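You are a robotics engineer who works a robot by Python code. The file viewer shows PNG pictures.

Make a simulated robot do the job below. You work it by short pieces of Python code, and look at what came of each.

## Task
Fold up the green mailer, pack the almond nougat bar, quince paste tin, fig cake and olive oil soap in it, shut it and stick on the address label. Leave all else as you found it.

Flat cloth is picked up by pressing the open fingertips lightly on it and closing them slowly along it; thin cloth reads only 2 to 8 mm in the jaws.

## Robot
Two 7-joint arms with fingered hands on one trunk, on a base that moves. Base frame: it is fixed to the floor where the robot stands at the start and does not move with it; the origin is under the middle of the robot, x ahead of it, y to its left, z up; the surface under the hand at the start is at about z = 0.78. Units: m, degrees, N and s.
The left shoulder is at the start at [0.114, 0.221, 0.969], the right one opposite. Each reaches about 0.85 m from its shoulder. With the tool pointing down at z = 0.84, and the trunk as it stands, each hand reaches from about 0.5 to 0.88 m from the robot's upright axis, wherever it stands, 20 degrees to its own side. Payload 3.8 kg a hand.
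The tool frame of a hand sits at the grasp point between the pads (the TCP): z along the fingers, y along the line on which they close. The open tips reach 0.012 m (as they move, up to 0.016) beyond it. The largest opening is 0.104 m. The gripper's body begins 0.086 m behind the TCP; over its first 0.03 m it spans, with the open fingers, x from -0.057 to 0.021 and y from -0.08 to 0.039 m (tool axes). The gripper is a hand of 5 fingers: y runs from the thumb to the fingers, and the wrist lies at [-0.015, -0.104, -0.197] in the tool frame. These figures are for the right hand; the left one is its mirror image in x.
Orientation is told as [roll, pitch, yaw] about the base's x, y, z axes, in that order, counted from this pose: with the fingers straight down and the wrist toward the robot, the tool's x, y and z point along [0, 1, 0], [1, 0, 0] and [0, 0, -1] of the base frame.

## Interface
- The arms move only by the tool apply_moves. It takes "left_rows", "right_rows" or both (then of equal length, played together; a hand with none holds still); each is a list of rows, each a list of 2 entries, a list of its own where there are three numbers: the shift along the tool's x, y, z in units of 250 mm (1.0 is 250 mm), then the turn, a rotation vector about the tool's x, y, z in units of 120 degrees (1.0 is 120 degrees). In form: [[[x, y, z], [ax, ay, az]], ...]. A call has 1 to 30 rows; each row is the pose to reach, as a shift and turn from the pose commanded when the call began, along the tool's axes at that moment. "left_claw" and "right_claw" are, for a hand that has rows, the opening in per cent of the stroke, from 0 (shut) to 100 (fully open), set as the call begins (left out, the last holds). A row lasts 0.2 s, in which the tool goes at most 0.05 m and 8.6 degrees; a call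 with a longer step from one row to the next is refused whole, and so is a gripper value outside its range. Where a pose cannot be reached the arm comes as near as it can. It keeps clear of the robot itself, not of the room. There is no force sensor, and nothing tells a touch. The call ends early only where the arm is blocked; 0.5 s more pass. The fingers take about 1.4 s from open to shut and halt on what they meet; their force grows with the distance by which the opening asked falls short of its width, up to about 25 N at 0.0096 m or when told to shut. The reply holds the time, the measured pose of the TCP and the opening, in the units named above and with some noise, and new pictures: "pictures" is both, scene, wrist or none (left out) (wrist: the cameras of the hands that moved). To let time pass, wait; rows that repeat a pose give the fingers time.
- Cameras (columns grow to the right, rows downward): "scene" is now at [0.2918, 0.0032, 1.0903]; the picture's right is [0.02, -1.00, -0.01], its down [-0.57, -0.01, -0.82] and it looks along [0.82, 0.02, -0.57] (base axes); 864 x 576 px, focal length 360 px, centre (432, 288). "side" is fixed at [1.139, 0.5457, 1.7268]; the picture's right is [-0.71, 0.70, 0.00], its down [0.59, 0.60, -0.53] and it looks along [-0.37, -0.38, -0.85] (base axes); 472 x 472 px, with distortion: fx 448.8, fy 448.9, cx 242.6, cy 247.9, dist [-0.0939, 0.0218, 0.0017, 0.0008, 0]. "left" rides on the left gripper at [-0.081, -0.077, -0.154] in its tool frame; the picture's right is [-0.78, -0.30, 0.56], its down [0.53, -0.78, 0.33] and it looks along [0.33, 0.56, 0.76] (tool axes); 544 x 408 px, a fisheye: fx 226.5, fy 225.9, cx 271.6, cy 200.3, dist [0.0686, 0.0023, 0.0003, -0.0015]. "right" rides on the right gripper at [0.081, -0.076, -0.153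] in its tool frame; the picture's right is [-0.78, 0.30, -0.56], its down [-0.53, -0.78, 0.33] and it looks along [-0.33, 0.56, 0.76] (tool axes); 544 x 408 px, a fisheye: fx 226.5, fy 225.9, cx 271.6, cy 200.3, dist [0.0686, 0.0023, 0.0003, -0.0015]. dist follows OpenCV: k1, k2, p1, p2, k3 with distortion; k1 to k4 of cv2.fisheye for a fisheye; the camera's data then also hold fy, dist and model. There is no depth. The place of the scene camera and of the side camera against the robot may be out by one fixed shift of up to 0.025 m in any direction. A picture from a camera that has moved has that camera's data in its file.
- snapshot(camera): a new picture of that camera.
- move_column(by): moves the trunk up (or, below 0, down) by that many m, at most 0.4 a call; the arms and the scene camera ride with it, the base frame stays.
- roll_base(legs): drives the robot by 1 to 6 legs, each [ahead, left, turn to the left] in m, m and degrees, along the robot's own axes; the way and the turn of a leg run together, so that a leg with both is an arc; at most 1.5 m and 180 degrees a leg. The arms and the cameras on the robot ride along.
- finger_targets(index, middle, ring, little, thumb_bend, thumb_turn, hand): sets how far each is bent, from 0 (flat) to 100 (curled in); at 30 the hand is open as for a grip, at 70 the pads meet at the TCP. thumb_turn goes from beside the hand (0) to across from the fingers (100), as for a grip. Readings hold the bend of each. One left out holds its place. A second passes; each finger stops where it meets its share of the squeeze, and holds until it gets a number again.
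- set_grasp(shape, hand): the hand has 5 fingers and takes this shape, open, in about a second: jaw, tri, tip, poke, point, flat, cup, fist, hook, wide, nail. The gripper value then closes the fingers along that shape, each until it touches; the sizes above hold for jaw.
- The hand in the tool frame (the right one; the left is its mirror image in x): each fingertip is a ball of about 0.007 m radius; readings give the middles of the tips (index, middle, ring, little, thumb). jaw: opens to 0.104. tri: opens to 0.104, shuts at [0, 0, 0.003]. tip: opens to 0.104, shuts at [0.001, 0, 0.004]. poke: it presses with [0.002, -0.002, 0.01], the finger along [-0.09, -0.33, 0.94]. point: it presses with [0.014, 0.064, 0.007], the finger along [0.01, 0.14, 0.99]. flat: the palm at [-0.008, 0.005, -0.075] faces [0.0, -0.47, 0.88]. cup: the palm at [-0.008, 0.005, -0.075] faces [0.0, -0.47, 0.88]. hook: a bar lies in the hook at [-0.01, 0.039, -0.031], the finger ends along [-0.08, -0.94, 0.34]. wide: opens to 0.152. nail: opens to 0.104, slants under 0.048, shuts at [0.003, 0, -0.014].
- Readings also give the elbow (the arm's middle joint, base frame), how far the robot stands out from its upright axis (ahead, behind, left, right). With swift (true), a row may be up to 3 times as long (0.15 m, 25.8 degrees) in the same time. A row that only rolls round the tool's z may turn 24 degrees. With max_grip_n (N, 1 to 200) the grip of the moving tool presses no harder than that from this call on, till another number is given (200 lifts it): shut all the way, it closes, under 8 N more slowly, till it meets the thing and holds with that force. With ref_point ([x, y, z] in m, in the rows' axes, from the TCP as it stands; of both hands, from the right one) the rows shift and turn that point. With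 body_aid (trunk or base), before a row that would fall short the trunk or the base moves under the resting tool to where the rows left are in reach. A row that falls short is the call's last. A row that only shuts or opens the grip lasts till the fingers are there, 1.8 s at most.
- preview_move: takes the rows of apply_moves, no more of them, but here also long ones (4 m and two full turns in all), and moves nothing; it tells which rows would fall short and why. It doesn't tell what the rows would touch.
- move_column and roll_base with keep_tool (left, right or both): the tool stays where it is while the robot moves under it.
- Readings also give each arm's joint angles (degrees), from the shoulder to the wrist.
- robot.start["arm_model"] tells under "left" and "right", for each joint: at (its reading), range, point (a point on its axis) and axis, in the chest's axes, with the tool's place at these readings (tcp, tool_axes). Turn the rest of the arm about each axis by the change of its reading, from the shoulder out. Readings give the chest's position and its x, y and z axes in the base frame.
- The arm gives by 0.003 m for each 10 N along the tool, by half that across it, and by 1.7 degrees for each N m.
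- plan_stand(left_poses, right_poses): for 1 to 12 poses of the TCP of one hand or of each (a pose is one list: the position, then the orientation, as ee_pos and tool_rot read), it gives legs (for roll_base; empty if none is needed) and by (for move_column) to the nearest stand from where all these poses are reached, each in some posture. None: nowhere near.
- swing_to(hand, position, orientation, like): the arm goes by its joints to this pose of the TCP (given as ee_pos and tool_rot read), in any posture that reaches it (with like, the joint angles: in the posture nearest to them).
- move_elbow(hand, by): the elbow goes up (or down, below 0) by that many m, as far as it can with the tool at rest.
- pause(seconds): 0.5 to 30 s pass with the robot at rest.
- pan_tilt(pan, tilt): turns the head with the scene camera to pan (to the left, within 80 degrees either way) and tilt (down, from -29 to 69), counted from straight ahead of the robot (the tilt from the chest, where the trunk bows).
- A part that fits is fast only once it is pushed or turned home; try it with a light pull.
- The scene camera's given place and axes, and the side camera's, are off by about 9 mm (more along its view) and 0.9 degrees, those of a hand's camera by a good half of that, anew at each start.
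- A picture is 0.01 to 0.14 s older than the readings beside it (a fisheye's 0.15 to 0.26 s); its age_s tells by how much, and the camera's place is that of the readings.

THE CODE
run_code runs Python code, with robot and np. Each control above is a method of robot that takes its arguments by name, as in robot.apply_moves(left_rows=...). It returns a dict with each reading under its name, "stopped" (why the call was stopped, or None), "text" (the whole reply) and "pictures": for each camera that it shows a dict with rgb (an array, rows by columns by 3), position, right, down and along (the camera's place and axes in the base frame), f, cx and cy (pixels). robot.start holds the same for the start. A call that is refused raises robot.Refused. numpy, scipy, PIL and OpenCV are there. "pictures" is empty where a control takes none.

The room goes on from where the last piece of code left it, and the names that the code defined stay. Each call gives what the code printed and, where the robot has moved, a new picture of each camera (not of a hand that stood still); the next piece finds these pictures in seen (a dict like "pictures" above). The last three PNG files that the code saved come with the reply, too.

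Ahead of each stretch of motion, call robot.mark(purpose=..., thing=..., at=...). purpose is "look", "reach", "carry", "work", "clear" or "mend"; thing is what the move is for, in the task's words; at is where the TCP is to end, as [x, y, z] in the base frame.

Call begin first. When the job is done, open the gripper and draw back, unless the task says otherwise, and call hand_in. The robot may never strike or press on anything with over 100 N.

Request:
begin()

```text
The code runs in /workdir/runs/start0.
time_s: 0.0
left_ee_pos: [0.4024, 0.2922, 0.9913]
left_tool_rot: [0.0, 0.0, 0.0]
left_grip_width: 0.1037
left_shape: jaw
left_bend: [30.0, 30.0, 30.0, 30.0, 30.0, 97.0]
left_fingertips: [[-0.0062, 0.0577, 0.002], [0.0106, 0.0588, 0.0041], [0.0273, 0.0604, 0.0], [0.0428, 0.0574, -0.0186], [0.0003, -0.0592, 0.0016]]
left_joint angles: [72.4, 75.0, 3.8, 134.1, 91.8, -113.0, 45.9]
left_elbow: [0.1879, 0.5057, 0.9472]
right_ee_pos: [0.4733, -0.0653, 1.0141]
right_tool_rot: [0.0, 0.0, 0.0]
right_grip_width: 0.1037
right_shape: jaw
right_bend: [30.0, 30.0, 30.0, 30.0, 30.0, 97.0]
right_fingertips: [[0.0059, 0.0584, 0.0026], [-0.0106, 0.059, 0.0038], [-0.0282, 0.0591, -0.0002], [-0.043, 0.0567, -0.0187], [0.0008, -0.0596, 0.0011]]
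right_joint angles: [124.0, 33.1, -57.3, 116.1, -101.6, 115.0, -105.5]
right_elbow: [0.3629, -0.3597, 1.0416]
trunk travel left (down, up): [-0.075, 0.381]
robot x, y, heading: [0.0008, 0.0023, 0.1]
stands out: [0.55, 0.316, 0.58, 0.43]
chest position: [0.0767, -0.0005, 0.9829]
chest axes: [[0.9295, 0.0, -0.3689], [0.0, 1.0, -0.0001], [0.3689, 0.0001, 0.9295]]
head pan, tilt: [1.3, 13.2]
at 0 s; pictures: scene, right, left, side
```

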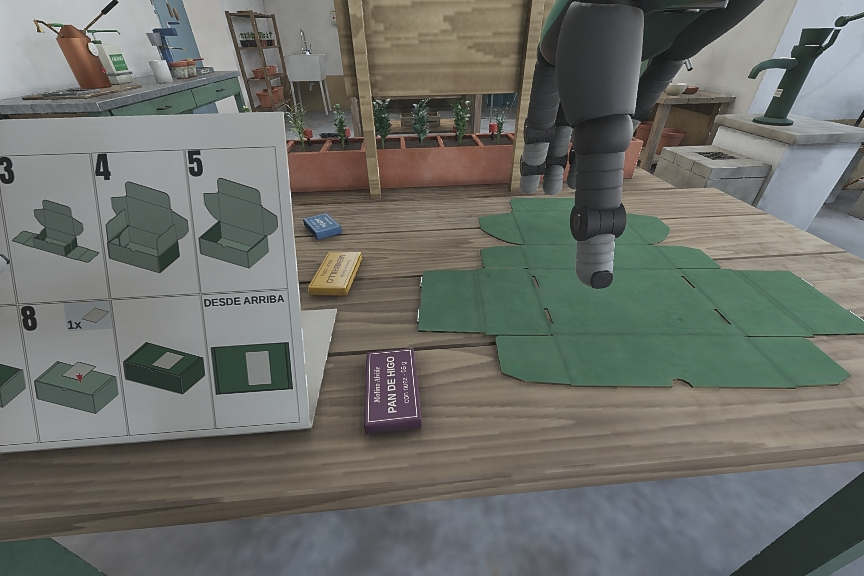

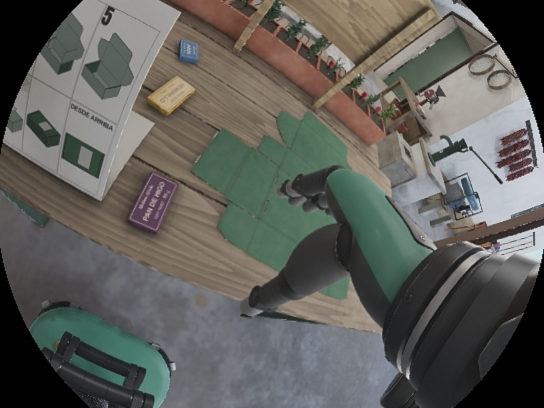

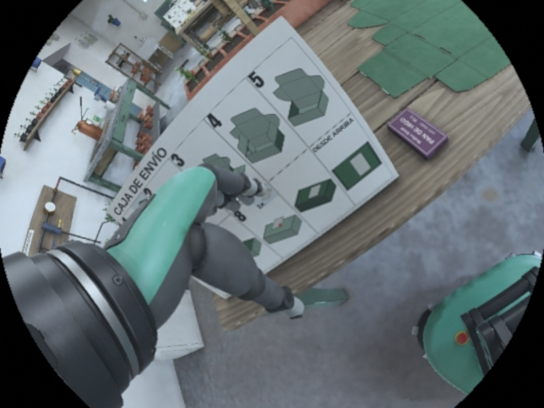

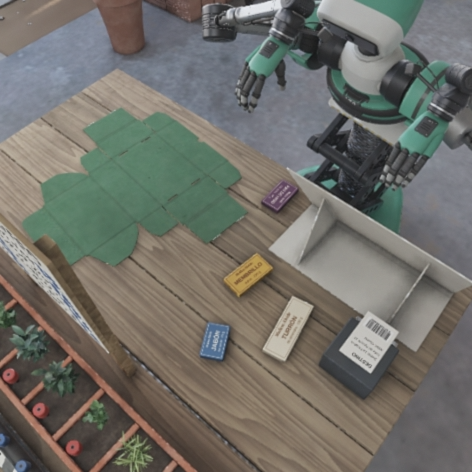

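```python
import numpy as np, cv2, os
from PIL import Image
print(os.getcwd())
S=robot.start
print(S.keys())
for k,p in S['pictures'].items():
    print(k,{kk:(vv if kk!='rgb' else vv.shape) for kk,vv in p.items()})
print(S['arm_model'])
def save(img,name,scale=1,crop=None):
    a=np.asarray(img)
    if crop is not None:
        x0,y0,x1,y1=crop; a=a[y0:y1,x0:x1]
    if scale!=1: a=cv2.resize(a,None,fx=scale,fy=scale,interpolation=cv2.INTER_CUBIC)
    Image.fromarray(a).save(name)
save(S['pictures']['side']['rgb'],'side0.png',3)
save(S['pictures']['scene']['rgb'],'scene0.png',3,(400,170,864,420))
save(S['pictures']['left']['rgb'],'left0.png',3,(80,0,440,320))
```

```text
/workdir/runs/start0
dict_keys(['stopped', 'text', 'time_s', 'left_ee_pos', 'left_tool_rot', 'left_grip_width', 'left_shape', 'left_bend', 'left_fingertips', 'left_joint angles', 'left_elbow', 'right_ee_pos', 'right_tool_rot', 'right_grip_width', 'right_shape', 'right_bend', 'right_fingertips', 'right_joint angles', 'right_elbow', 'trunk travel left (down, up)', 'robot x, y, heading', 'stands out', 'chest position', 'chest axes', 'head pan, tilt', 'pictures', 'arm_model'])
scene {'position': array([0.2918, 0.0032, 1.0903]), 'right': array([ 0.0219, -0.9997, -0.0086]), 'down': array([-0.5709, -0.0054, -0.821 ]), 'along': array([ 0.8207,  0.0229, -0.5709]), 'f': 359.8, 'cx': 432.0, 'cy': 288.0, 'age_s': 0.029, 'rgb': (576, 864, 3)}
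right {'position': array([0.3981, 0.0173, 1.1655]), 'right': array([ 0.2956, -0.7765,  0.5565]), 'down': array([-0.7767, -0.5345, -0.3332]), 'along': array([ 0.5562, -0.3338, -0.7612]), 'f': 226.5, 'cx': 271.6, 'cy': 200.3, 'fy': 225.9, 'dist': array([ 0.0686,  0.0023,  0.0003, -0.0015]), 'model': 'fisheye', 'age_s': 0.192, 'rgb': (408, 544, 3)}
left {'position': array([0.3244, 0.2106, 1.1454]), 'right': array([-0.2964, -0.7762, -0.5565]), 'down': array([-0.7777,  0.5343, -0.3311]), 'along': array([ 0.5544,  0.3346, -0.762 ]), 'f': 226.5, 'cx': 271.6, 'cy': 200.3, 'fy': 225.9, 'dist': array([ 0.0686,  0.0023,  0.0003, -0.0015]), 'model': 'fisheye', 'age_s': 0.176, 'rgb': (408, 544, 3)}
side {'position': array([1.139 , 0.5457, 1.7268]), 'right': array([-0.7149,  0.6992,  0.    ]), 'down': array([ 0.5912,  0.6045, -0.534 ]), 'along': array([-0.3734, -0.3817, -0.8455]), 'f': 448.8, 'cx': 242.6, 'cy': 247.9, 'fy': 448.9, 'dist': array([-0.0939,  0.0218,  0.0017,  0.0008,  0.    ]), 'model': 'radial', 'age_s': 0.063, 'rgb': (472, 472, 3)}
{'left': {'at': [72.45, 75.02, 3.83, 134.14, 91.83, -113.0, 45.85], 'range': [[-66.0, 170.0], [-23.0, 147.0], [-147.0, 147.0], [2.0, 144.0], [-164.0, 164.0], [-115.0, 115.0], [-172.0, 172.0]], 'point': [[0.0396, 0.152, 0.0002], [0.0396, 0.221, 0.0002], [0.0612, 0.3057, -0.0066], [0.1186, 0.5036, 0.0062], [0.1288, 0.4552, 0.1033], [0.1288, 0.3079, 0.2708], [0.1757, 0.3079, 0.2422]], 'axis': [[0.0, -1.0, -0.0001], [0.3012, -0.0001, 0.9536], [-0.2464, -0.966, 0.0778], [0.9392, -0.2578, -0.2266], [0.0001, 0.6604, -0.751], [-0.3732, -0.6967, -0.6127], [-0.854, -0.0001, 0.5203]], 'slides': [False, False, False, False, False, False, False], 'tcp': [0.2986, 0.2929, 0.126], 'tool_axes': [[-0.0002, 1.0, -0.0002], [0.9295, 0.0003, 0.3689], [0.3689, -0.0001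, -0.9295]]}, 'right': {'at': [123.99, 33.11, -57.29, 116.11, -101.56, 115.0, -105.51], 'range': [[-66.0, 170.0], [-23.0, 147.0], [-147.0, 147.0], [2.0, 144.0], [-164.0, 164.0], [-115.0, 115.0], [-172.0, 172.0]], 'point': [[0.0396, -0.1521, 0.0001], [0.0396, -0.2212, 0.0001], [0.1004, -0.269, 0.0412], [0.2447, -0.3598, 0.1578], [0.2395, -0.2735, 0.2242], [0.1871, -0.0788, 0.3195], [0.2341, -0.0788, 0.2908]], 'axis': [[0.0, -1.0, -0.0001], [0.5593, 0.0001, -0.829], [0.6944, -0.5462, 0.4685], [-0.7153, -0.4527, 0.5324], [-0.2349, 0.8732, 0.427], [-0.5014, 0.2674, -0.8228], [0.854, 0.0002, -0.5203]], 'slides': [False, False, False, False, False, False, False], 'tcp': [0.357, -0.0637, 0.1746], 'tool_axes': [[-0.0001, 1.0, 0.0001], [0.9295, 0.0001, 0.3688], [0.3688, 0.0001, -0.9295]]}}
at 0 s; pictures: side0.png, scene0.png, left0.png
```

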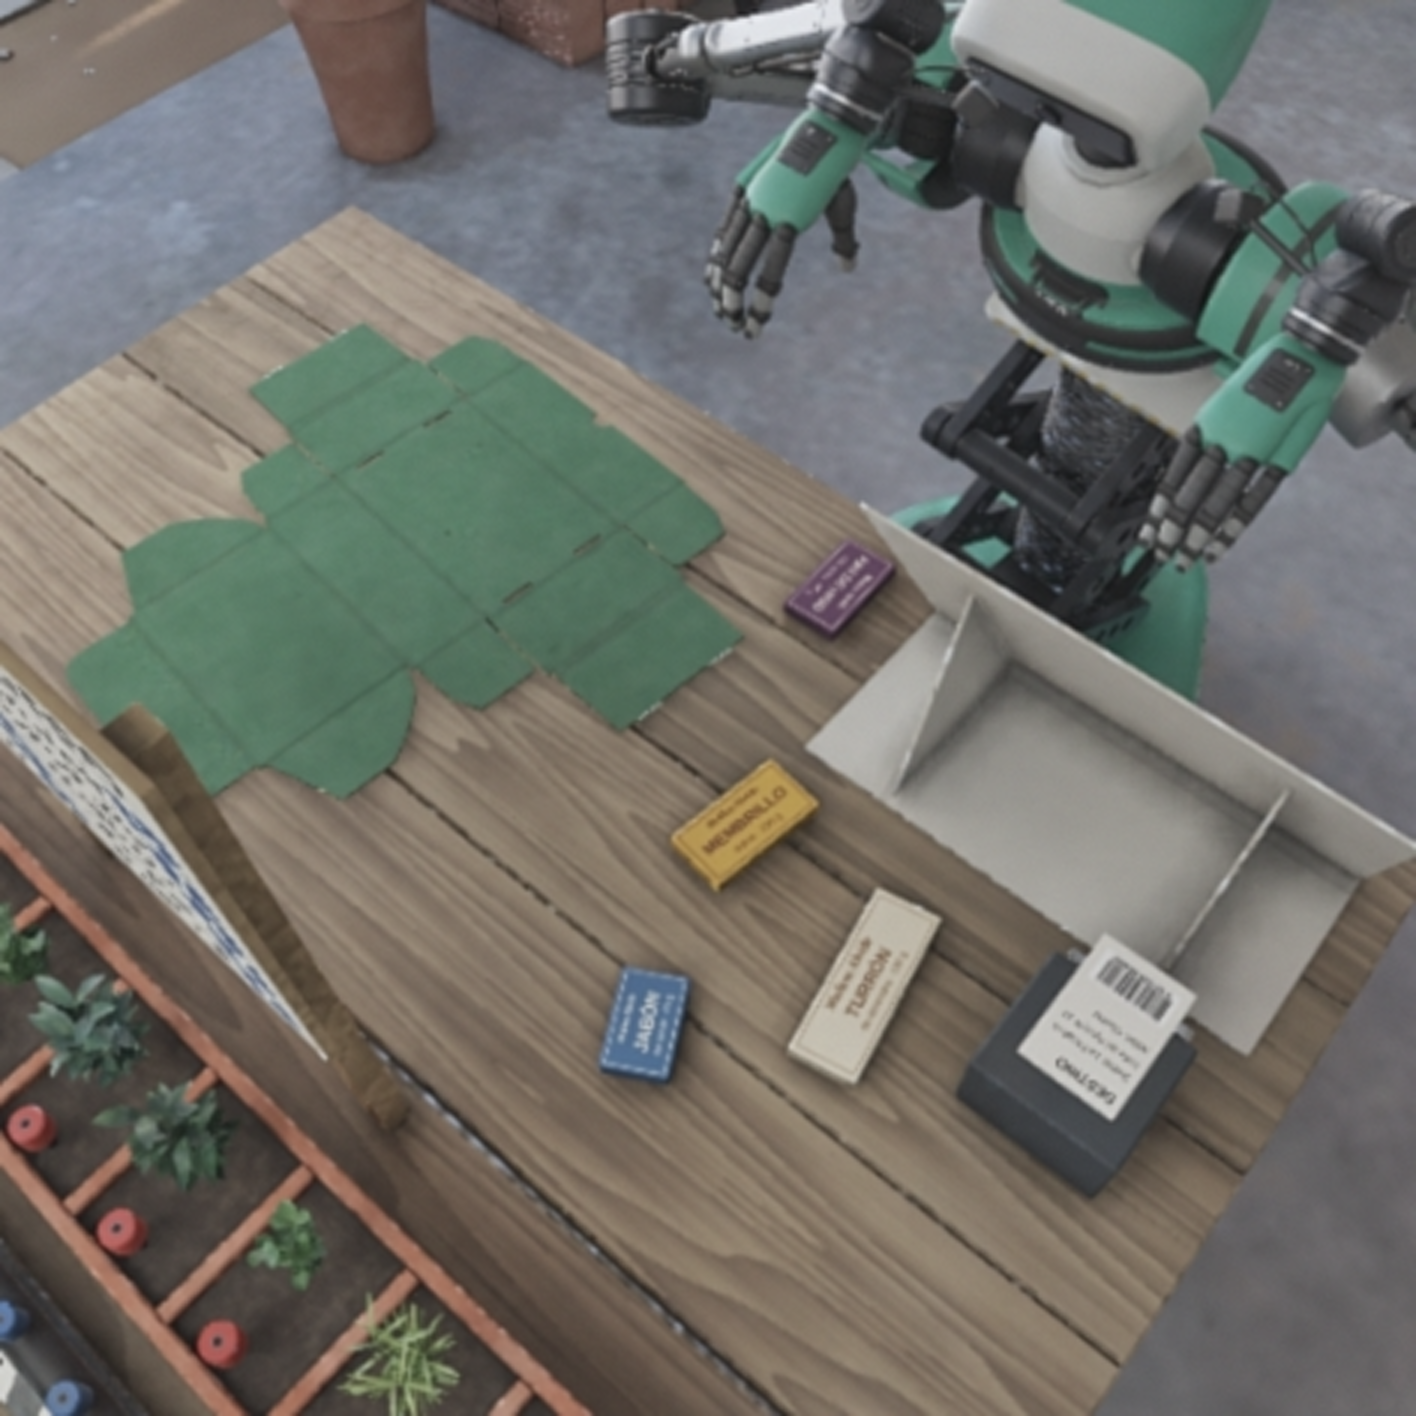

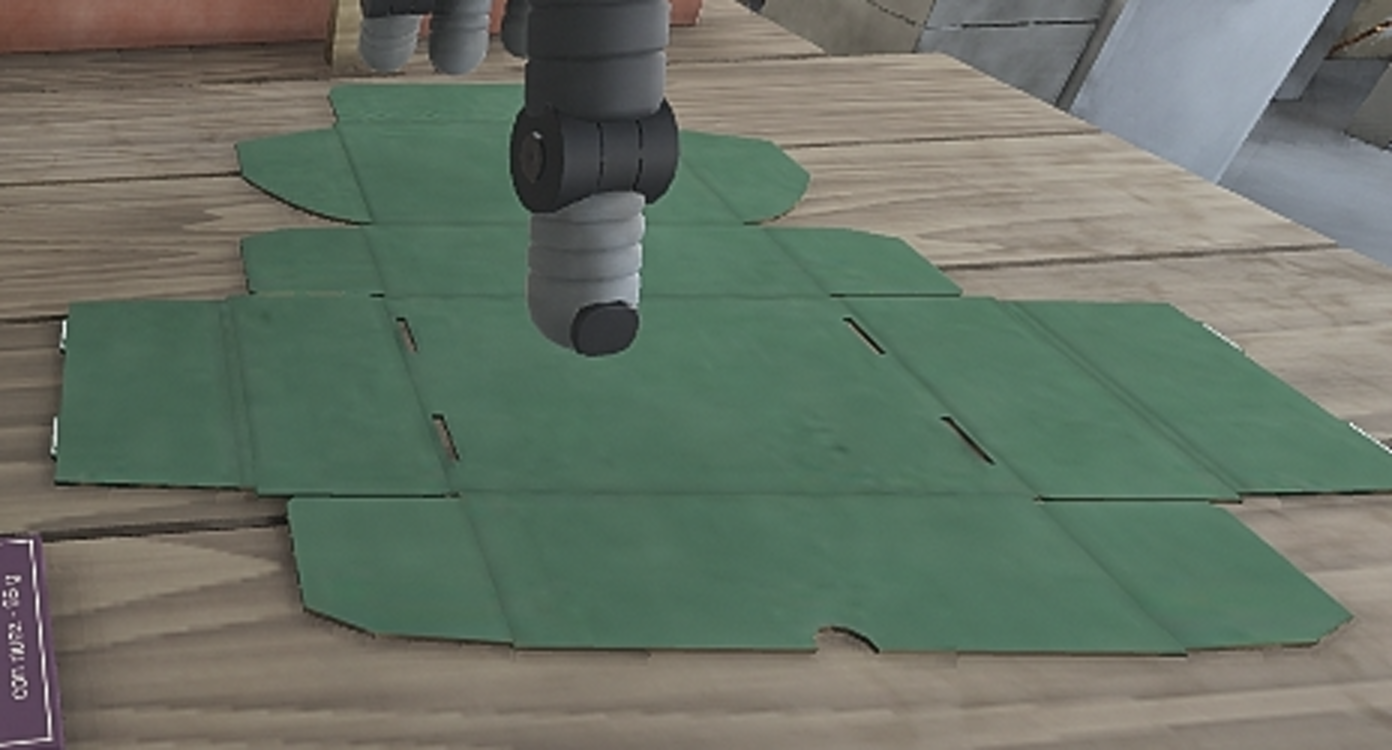

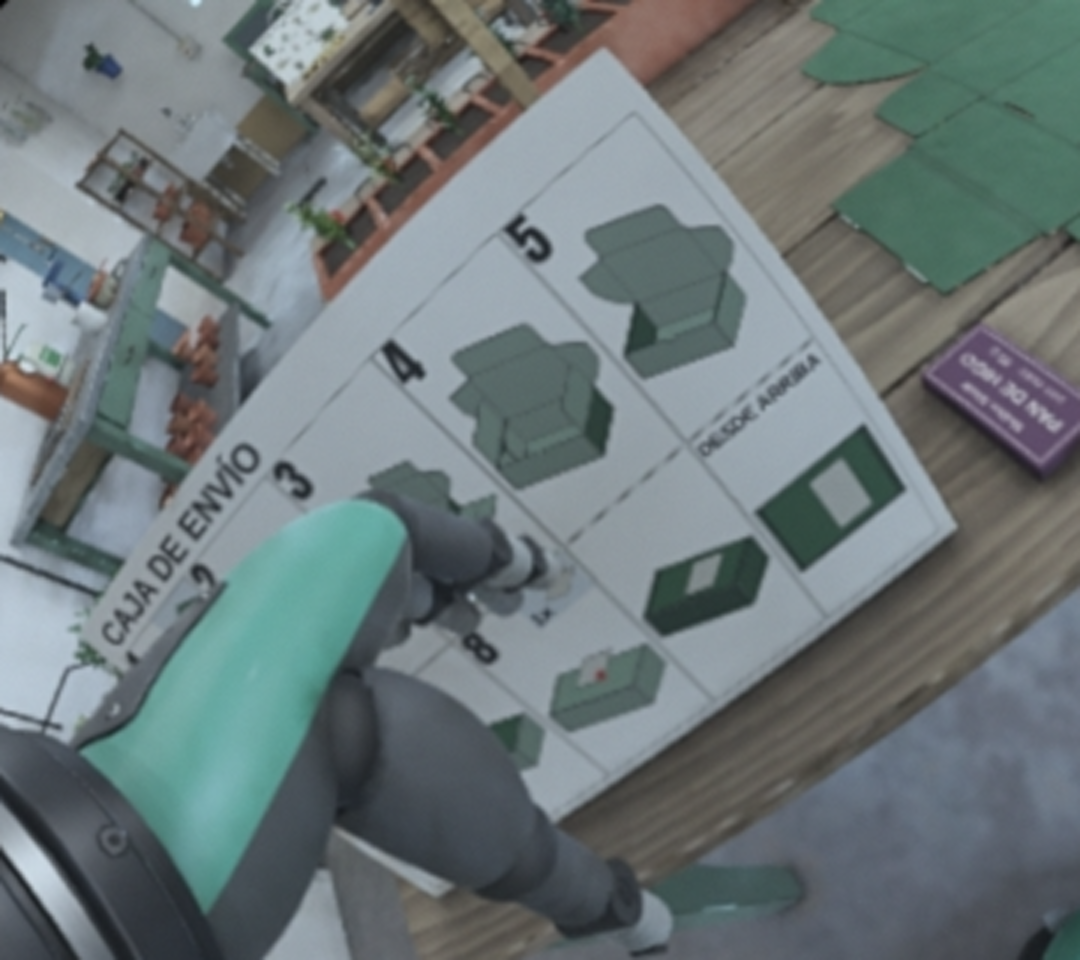

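```python
robot.mark(purpose="look",thing="instruction card",at=[0.4024,0.2922,0.9913])
r=robot.pan_tilt(pan=40,tilt=14)
print(r['text'])
p=r['pictures']['scene']; card1=p
save(p['rgb'],'card.png',2)
```

```text
time_s: 1.4
left_ee_pos: [0.4024, 0.2922, 0.9914]
left_tool_rot: [0.0, 0.0, 0.0]
left_grip_width: 0.1037
left_shape: jaw
left_bend: [30.0, 30.0, 30.0, 30.0, 30.0, 97.0]
left_fingertips: [[-0.0062, 0.0577, 0.002], [0.0106, 0.0588, 0.0041], [0.0273, 0.0604, 0.0], [0.0428, 0.0574, -0.0186], [0.0003, -0.0592, 0.0016]]
left_joint angles: [72.5, 75.0, 3.8, 134.1, 91.8, -113.0, 45.9]
left_elbow: [0.1879, 0.5057, 0.9472]
right_ee_pos: [0.4732, -0.0653, 1.0141]
right_tool_rot: [0.0, 0.0, 0.0]
right_grip_width: 0.1037
right_shape: jaw
right_bend: [30.0, 30.0, 30.0, 30.0, 30.0, 97.0]
right_fingertips: [[0.0059, 0.0584, 0.0026], [-0.0106, 0.059, 0.0038], [-0.0282, 0.0591, -0.0002], [-0.043, 0.0567, -0.0187], [0.0008, -0.0596, 0.0011]]
right_joint angles: [124.0, 33.1, -57.3, 116.1, -101.6, 115.0, -105.5]
right_elbow: [0.3629, -0.3597, 1.0416]
trunk travel left (down, up): [-0.075, 0.381]
robot x, y, heading: [0.0008, 0.0023, 0.1]
stands out: [0.55, 0.316, 0.58, 0.43]
chest position: [0.0767, -0.0005, 0.9829]
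chest axes: [[0.9295, 0.0, -0.3689], [0.0, 1.0, -0.0001], [0.3689, 0.0001, 0.9295]]
head pan, tilt: [39.9, 13.9]
at 1 s; pictures: scene, side, card.png
```

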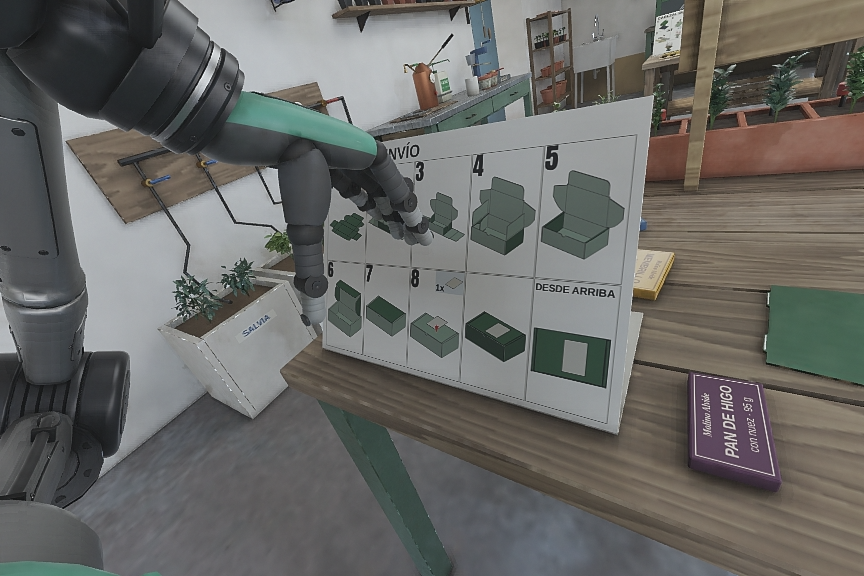

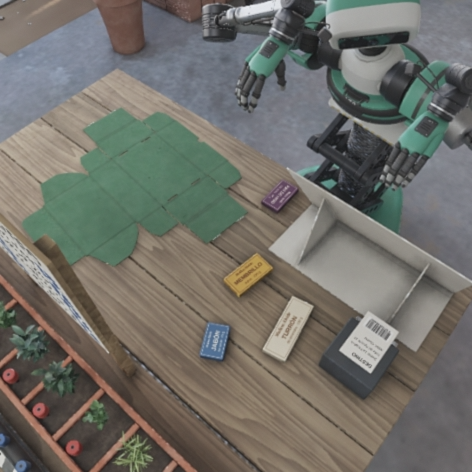

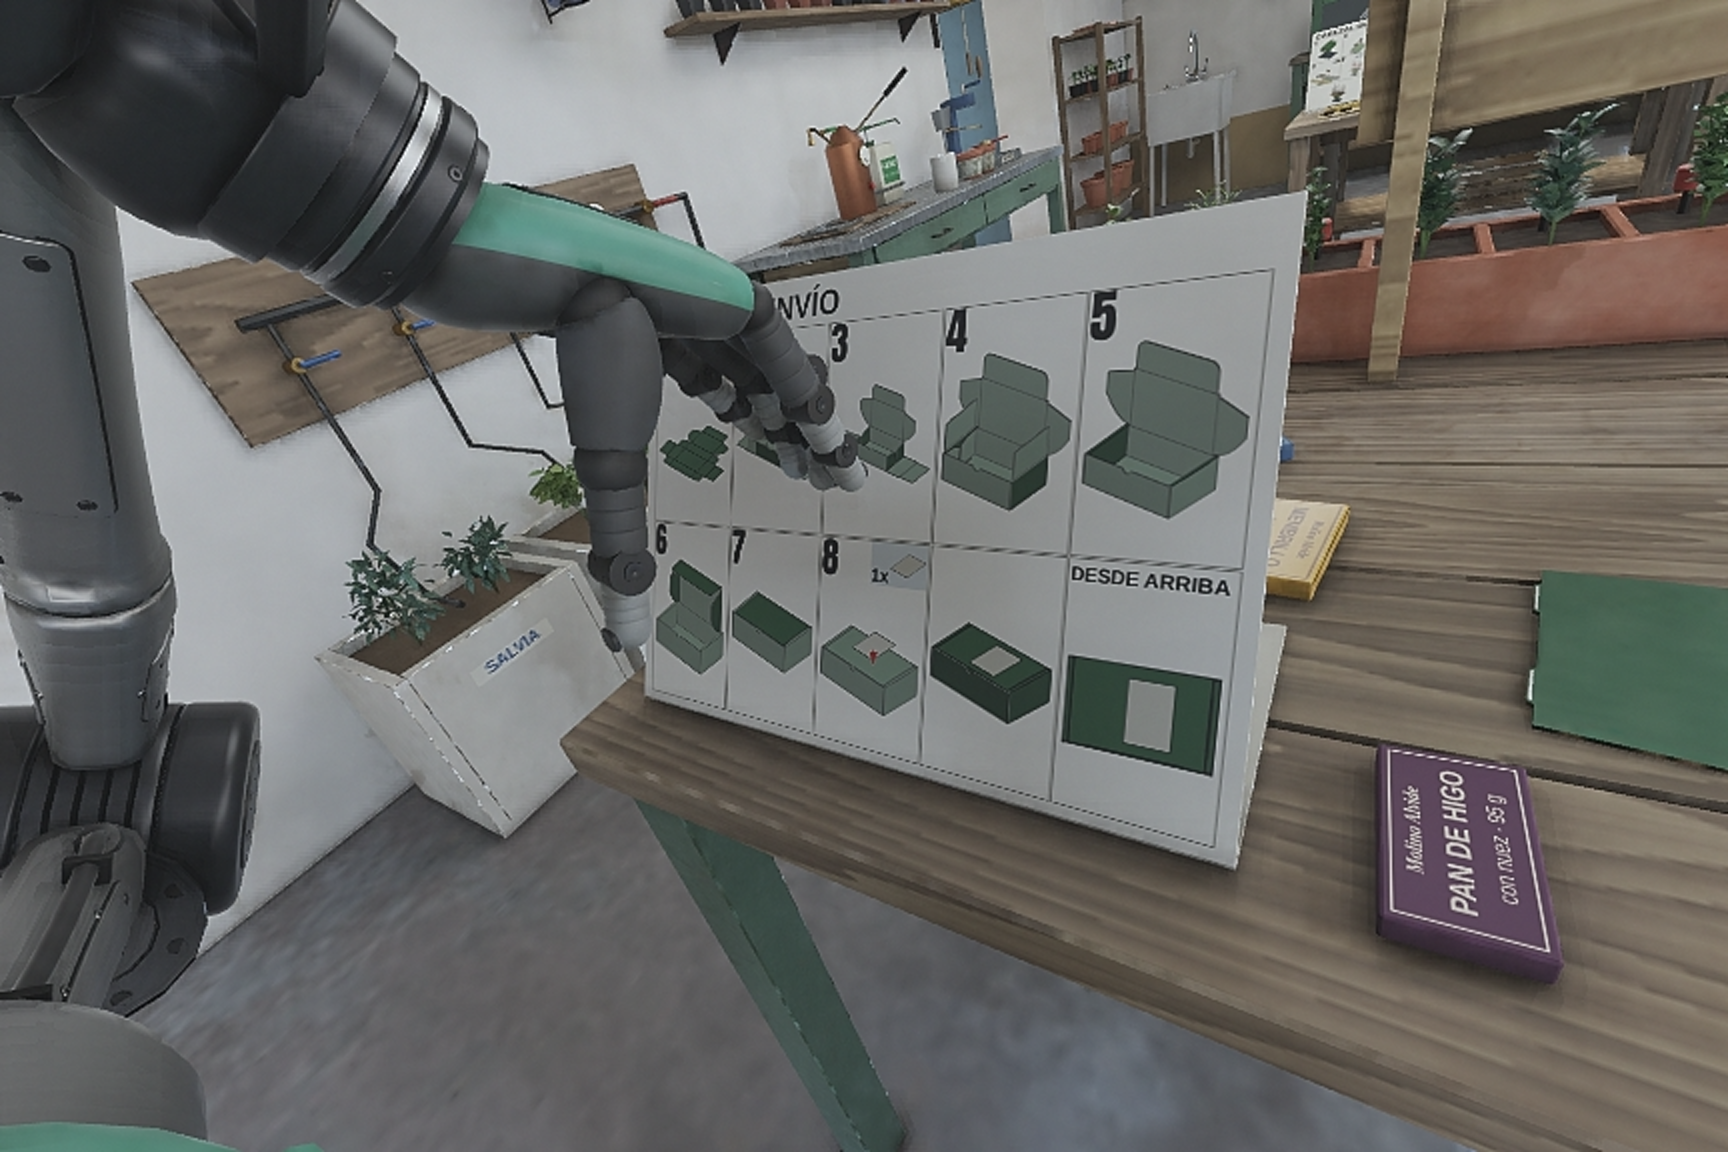

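```python
save(card1['rgb'],'card_a.png',5,(320,130,640,400))
save(S['pictures']['scene']['rgb'],'card_b.png',4,(0,140,310,430))
save(S['pictures']['side']['rgb'],'side_b.png',8,(300,290,420,410))
```

```text
at 1 s; pictures: card_a.png, card_b.png, side_b.png
```

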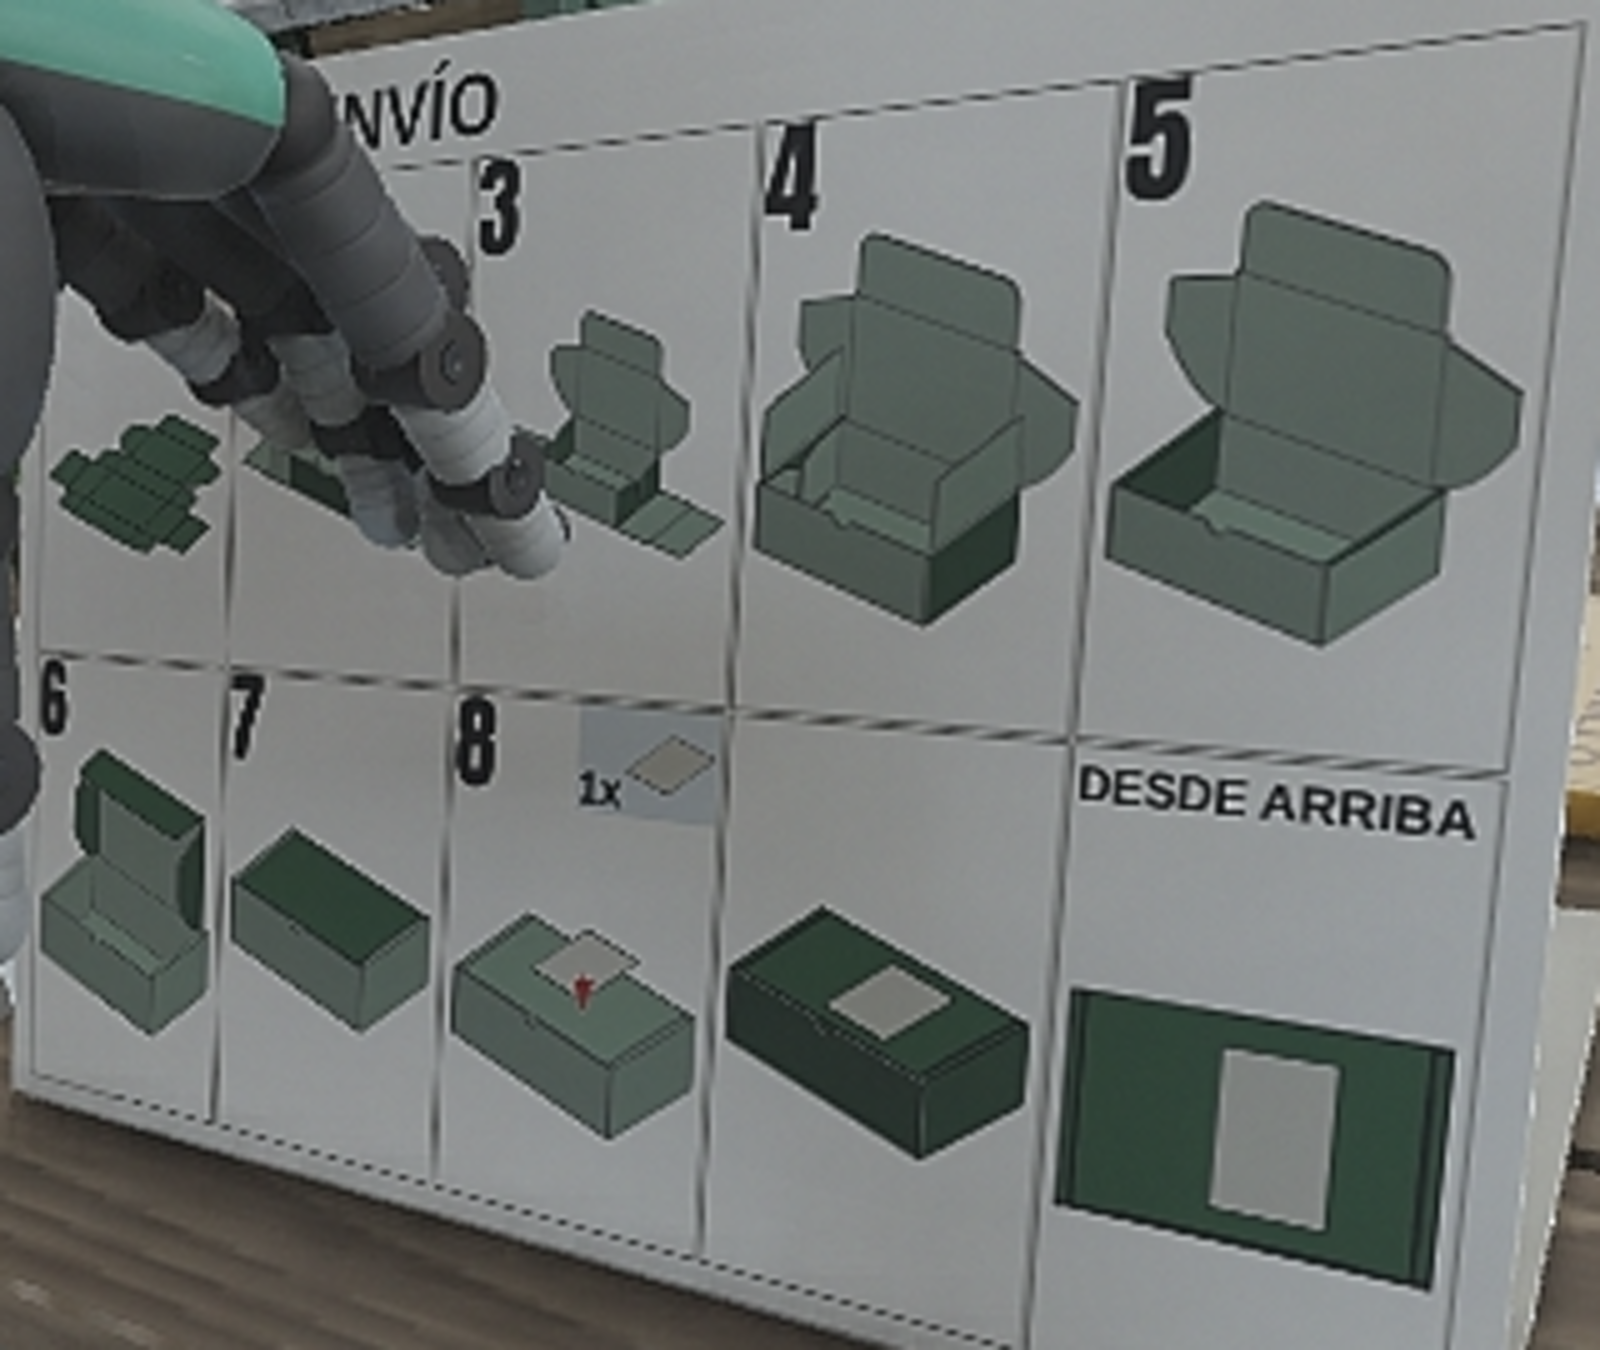

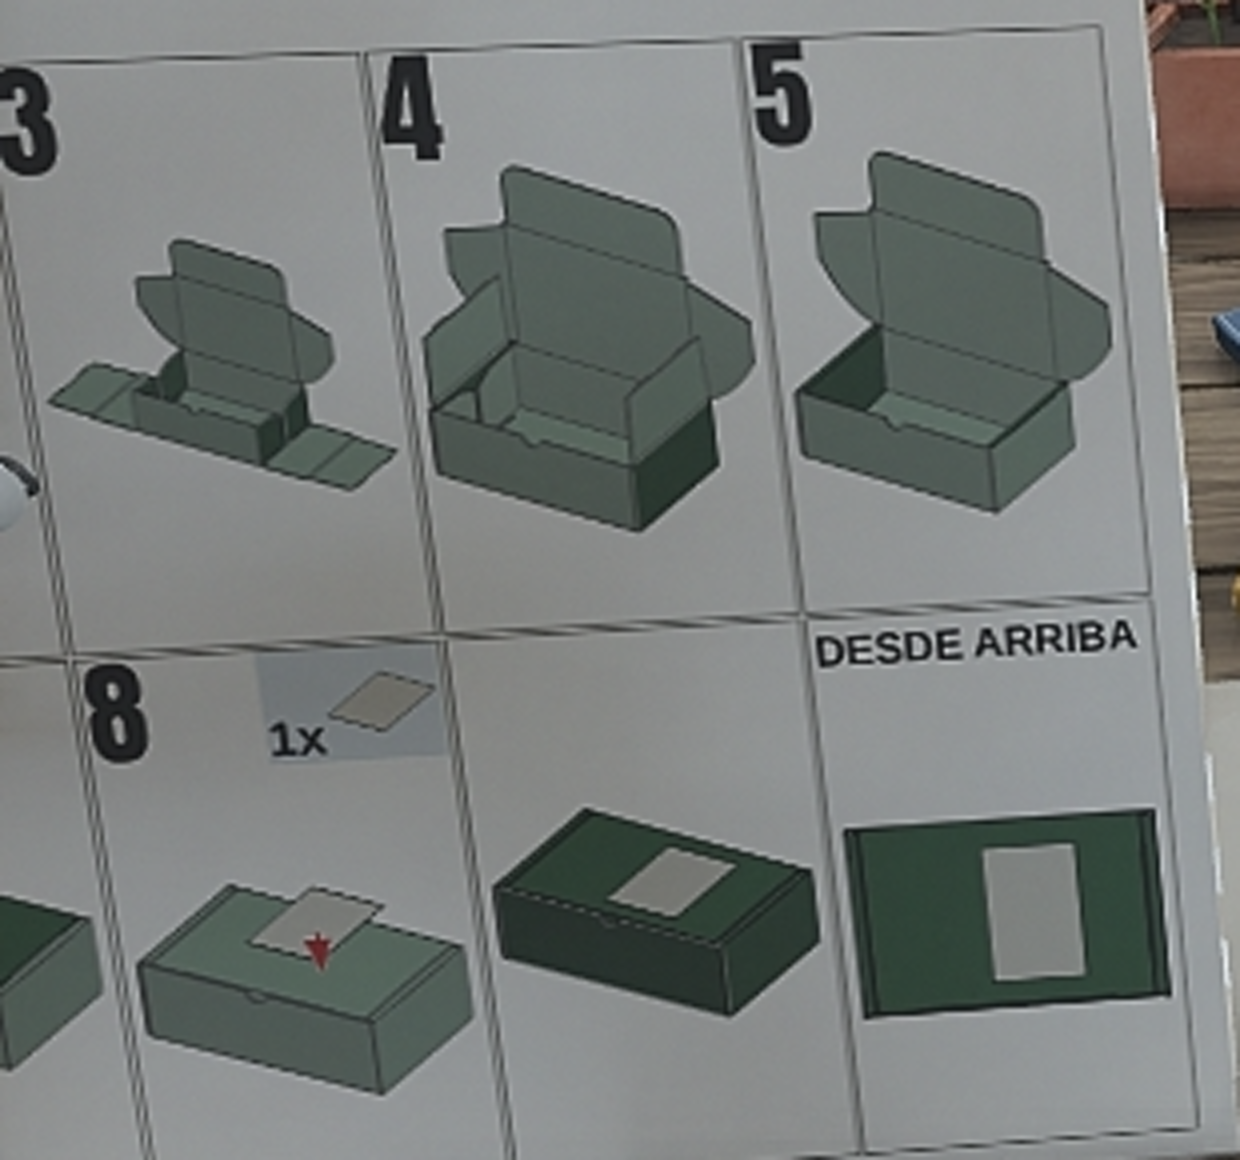

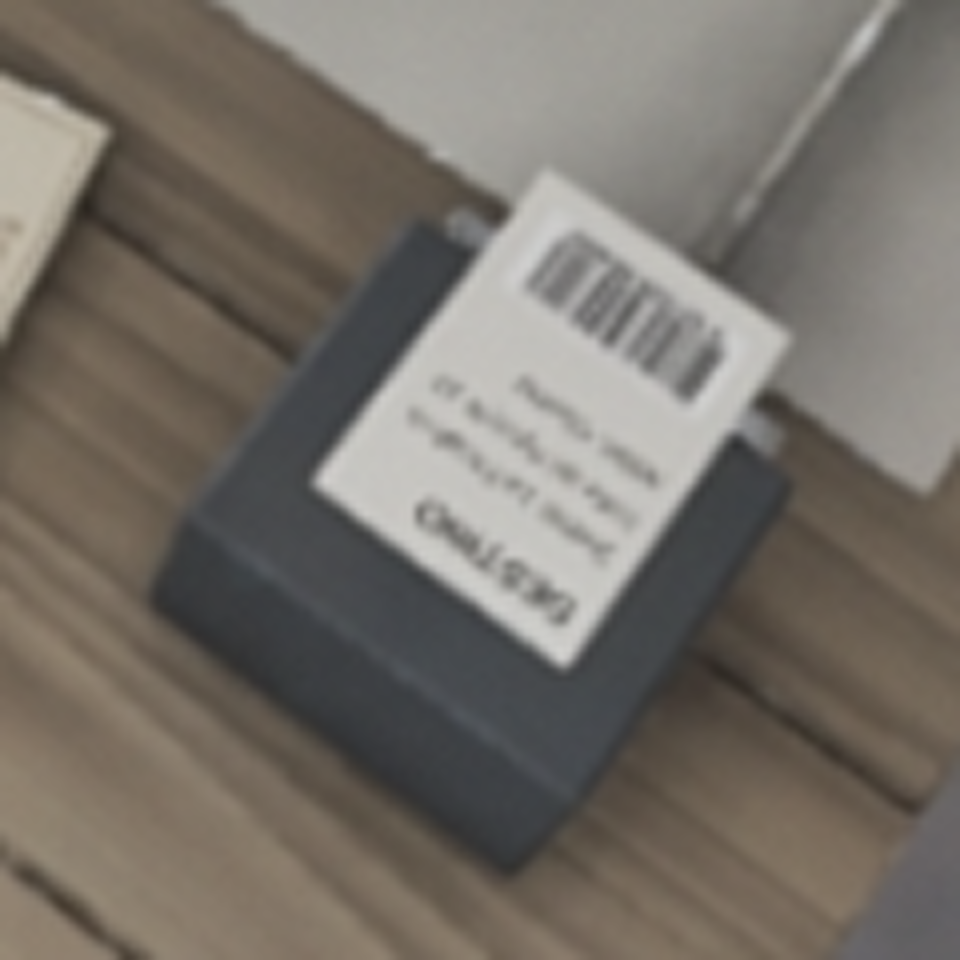

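```python
from scipy.spatial.transform import Rotation as Rot
from scipy.optimize import least_squares
np.set_printoptions(precision=4,suppress=True,linewidth=160)
def camR(c): 
    M=np.array([c['right'],c['down'],c['along']],float)
    u,s,vt=np.linalg.svd(M); return u@vt
def proj(c,P):
    P=np.atleast_2d(np.asarray(P,float)); X=(P-c['position'])@camR(c).T
    fx=c['f']; fy=c.get('fy',fx); m=c.get('model')
    if m=='fisheye':
        rr=np.hypot(X[:,0],X[:,1]); th=np.arctan2(rr,X[:,2]); k=c['dist']
        td=th*(1+k[0]*th**2+k[1]*th**4+k[2]*th**6+k[3]*th**8)
        s=td/np.maximum(rr,1e-9); x=X[:,0]*s; y=X[:,1]*s
    else:
        z=np.maximum(X[:,2],1e-4); x=X[:,0]/z; y=X[:,1]/z
        if m=='radial':
            k1,k2,p1,p2,k3=c['dist']; r2=x*x+y*y; g=1+k1*r2+k2*r2**2+k3*r2**3
            x,y=x*g+2*p1*x*y+p2*(r2+2*x*x), y*g+p1*(r2+2*y*y)+2*p2*x*y
    return np.stack([fx*x+c['cx'],fy*y+c['cy']],1)
def ray(c,uv):
    fx=c['f']; fy=c.get('fy',fx); m=c.get('model')
    x=(uv[0]-c['cx'])/fx; y=(uv[1]-c['cy'])/fy
    if m=='fisheye':
        td=np.hypot(x,y); th=td; k=c['dist']
        for _ in range(30): th=td/(1+k[0]*th**2+k[1]*th**4+k[2]*th**6+k[3]*th**8)
        d=np.array([x/td*np.sin(th),y/td*np.sin(th),np.cos(th)])
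    elif m=='radial':
        K=np.array([[fx,0,c['cx']],[0,fy,c['cy']],[0,0,1]])
        q=cv2.undistortPoints(np.array([[uv]],float),K,np.array(c['dist']))[0,0]; d=np.array([q[0],q[1],1])
    else: d=np.array([x,y,1.])
    d=camR(c).T@d; return d/np.linalg.norm(d)
def onz(c,uv,z):
    d=ray(c,uv); return c['position']+d*(z-c['position'][2])/d[2]
def tri(obs):
    A=np.zeros((3,3)); b=np.zeros(3)
    for c,uv in obs:
        d=ray(c,uv); M=np.eye(3)-np.outer(d,d); A+=M; b+=M@c['position']
    P=np.linalg.solve(A,b)
    return P,[np.round(proj(c,P)[0]-uv,1) for c,uv in obs]
def topdown(c,z,xr,yr,res=0.0007,grid=0.05):
    xs=np.arange(xr[1],xr[0],-res); ys=np.arange(yr[1],yr[0],-res)
    X,Y=np.meshgrid(xs,ys,indexing='ij'); P=np.stack([X.ravel(),Y.ravel(),np.full(X.size,z)],1)
    uv=proj(c,P).astype(np.float32).reshape(X.shape+(2,))
    im=cv2.remap(c['rgb'],uv[...,0],uv[...,1],cv2.INTER_CUBIC).copy()
    if grid:
        for gx in np.arange(np.ceil(xr[0]/grid)*grid,xr[1],grid):
            for gy in np.arange(np.ceil(yr[0]/grid)*grid,yr[1],grid):
                cv2.drawMarker(im,(int(round((yr[1]-gy)/res)),int(round((xr[1]-gx)/res))),(255,0,0),cv2.MARKER_CROSS,7,1)
            cv2.putText(im,'%.2f'%gx,(2,int((xr[1]-gx)/res)+4),0,0.45,(255,255,0),1)
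        for gy in np.arange(np.ceil(yr[0]/grid)*grid,yr[1],grid):
            cv2.putText(im,'%.2f'%gy,(int((yr[1]-gy)/res)-18,12),0,0.45,(255,255,0),1)
    return im
P0=S['pictures']
save(topdown(P0['side'],0.78,(0.35,1.15),(-0.6,0.65),0.0008),'td_side.png')
save(topdown(P0['scene'],0.78,(0.4,1.1),(-0.6,0.25),0.0007),'td_scene.png')
save(topdown(P0['right'],0.78,(0.4,1.1),(-0.6,0.25),0.0007),'td_right.png')
```

```text
at 1 s; pictures: td_side.png, td_scene.png, td_right.png
```

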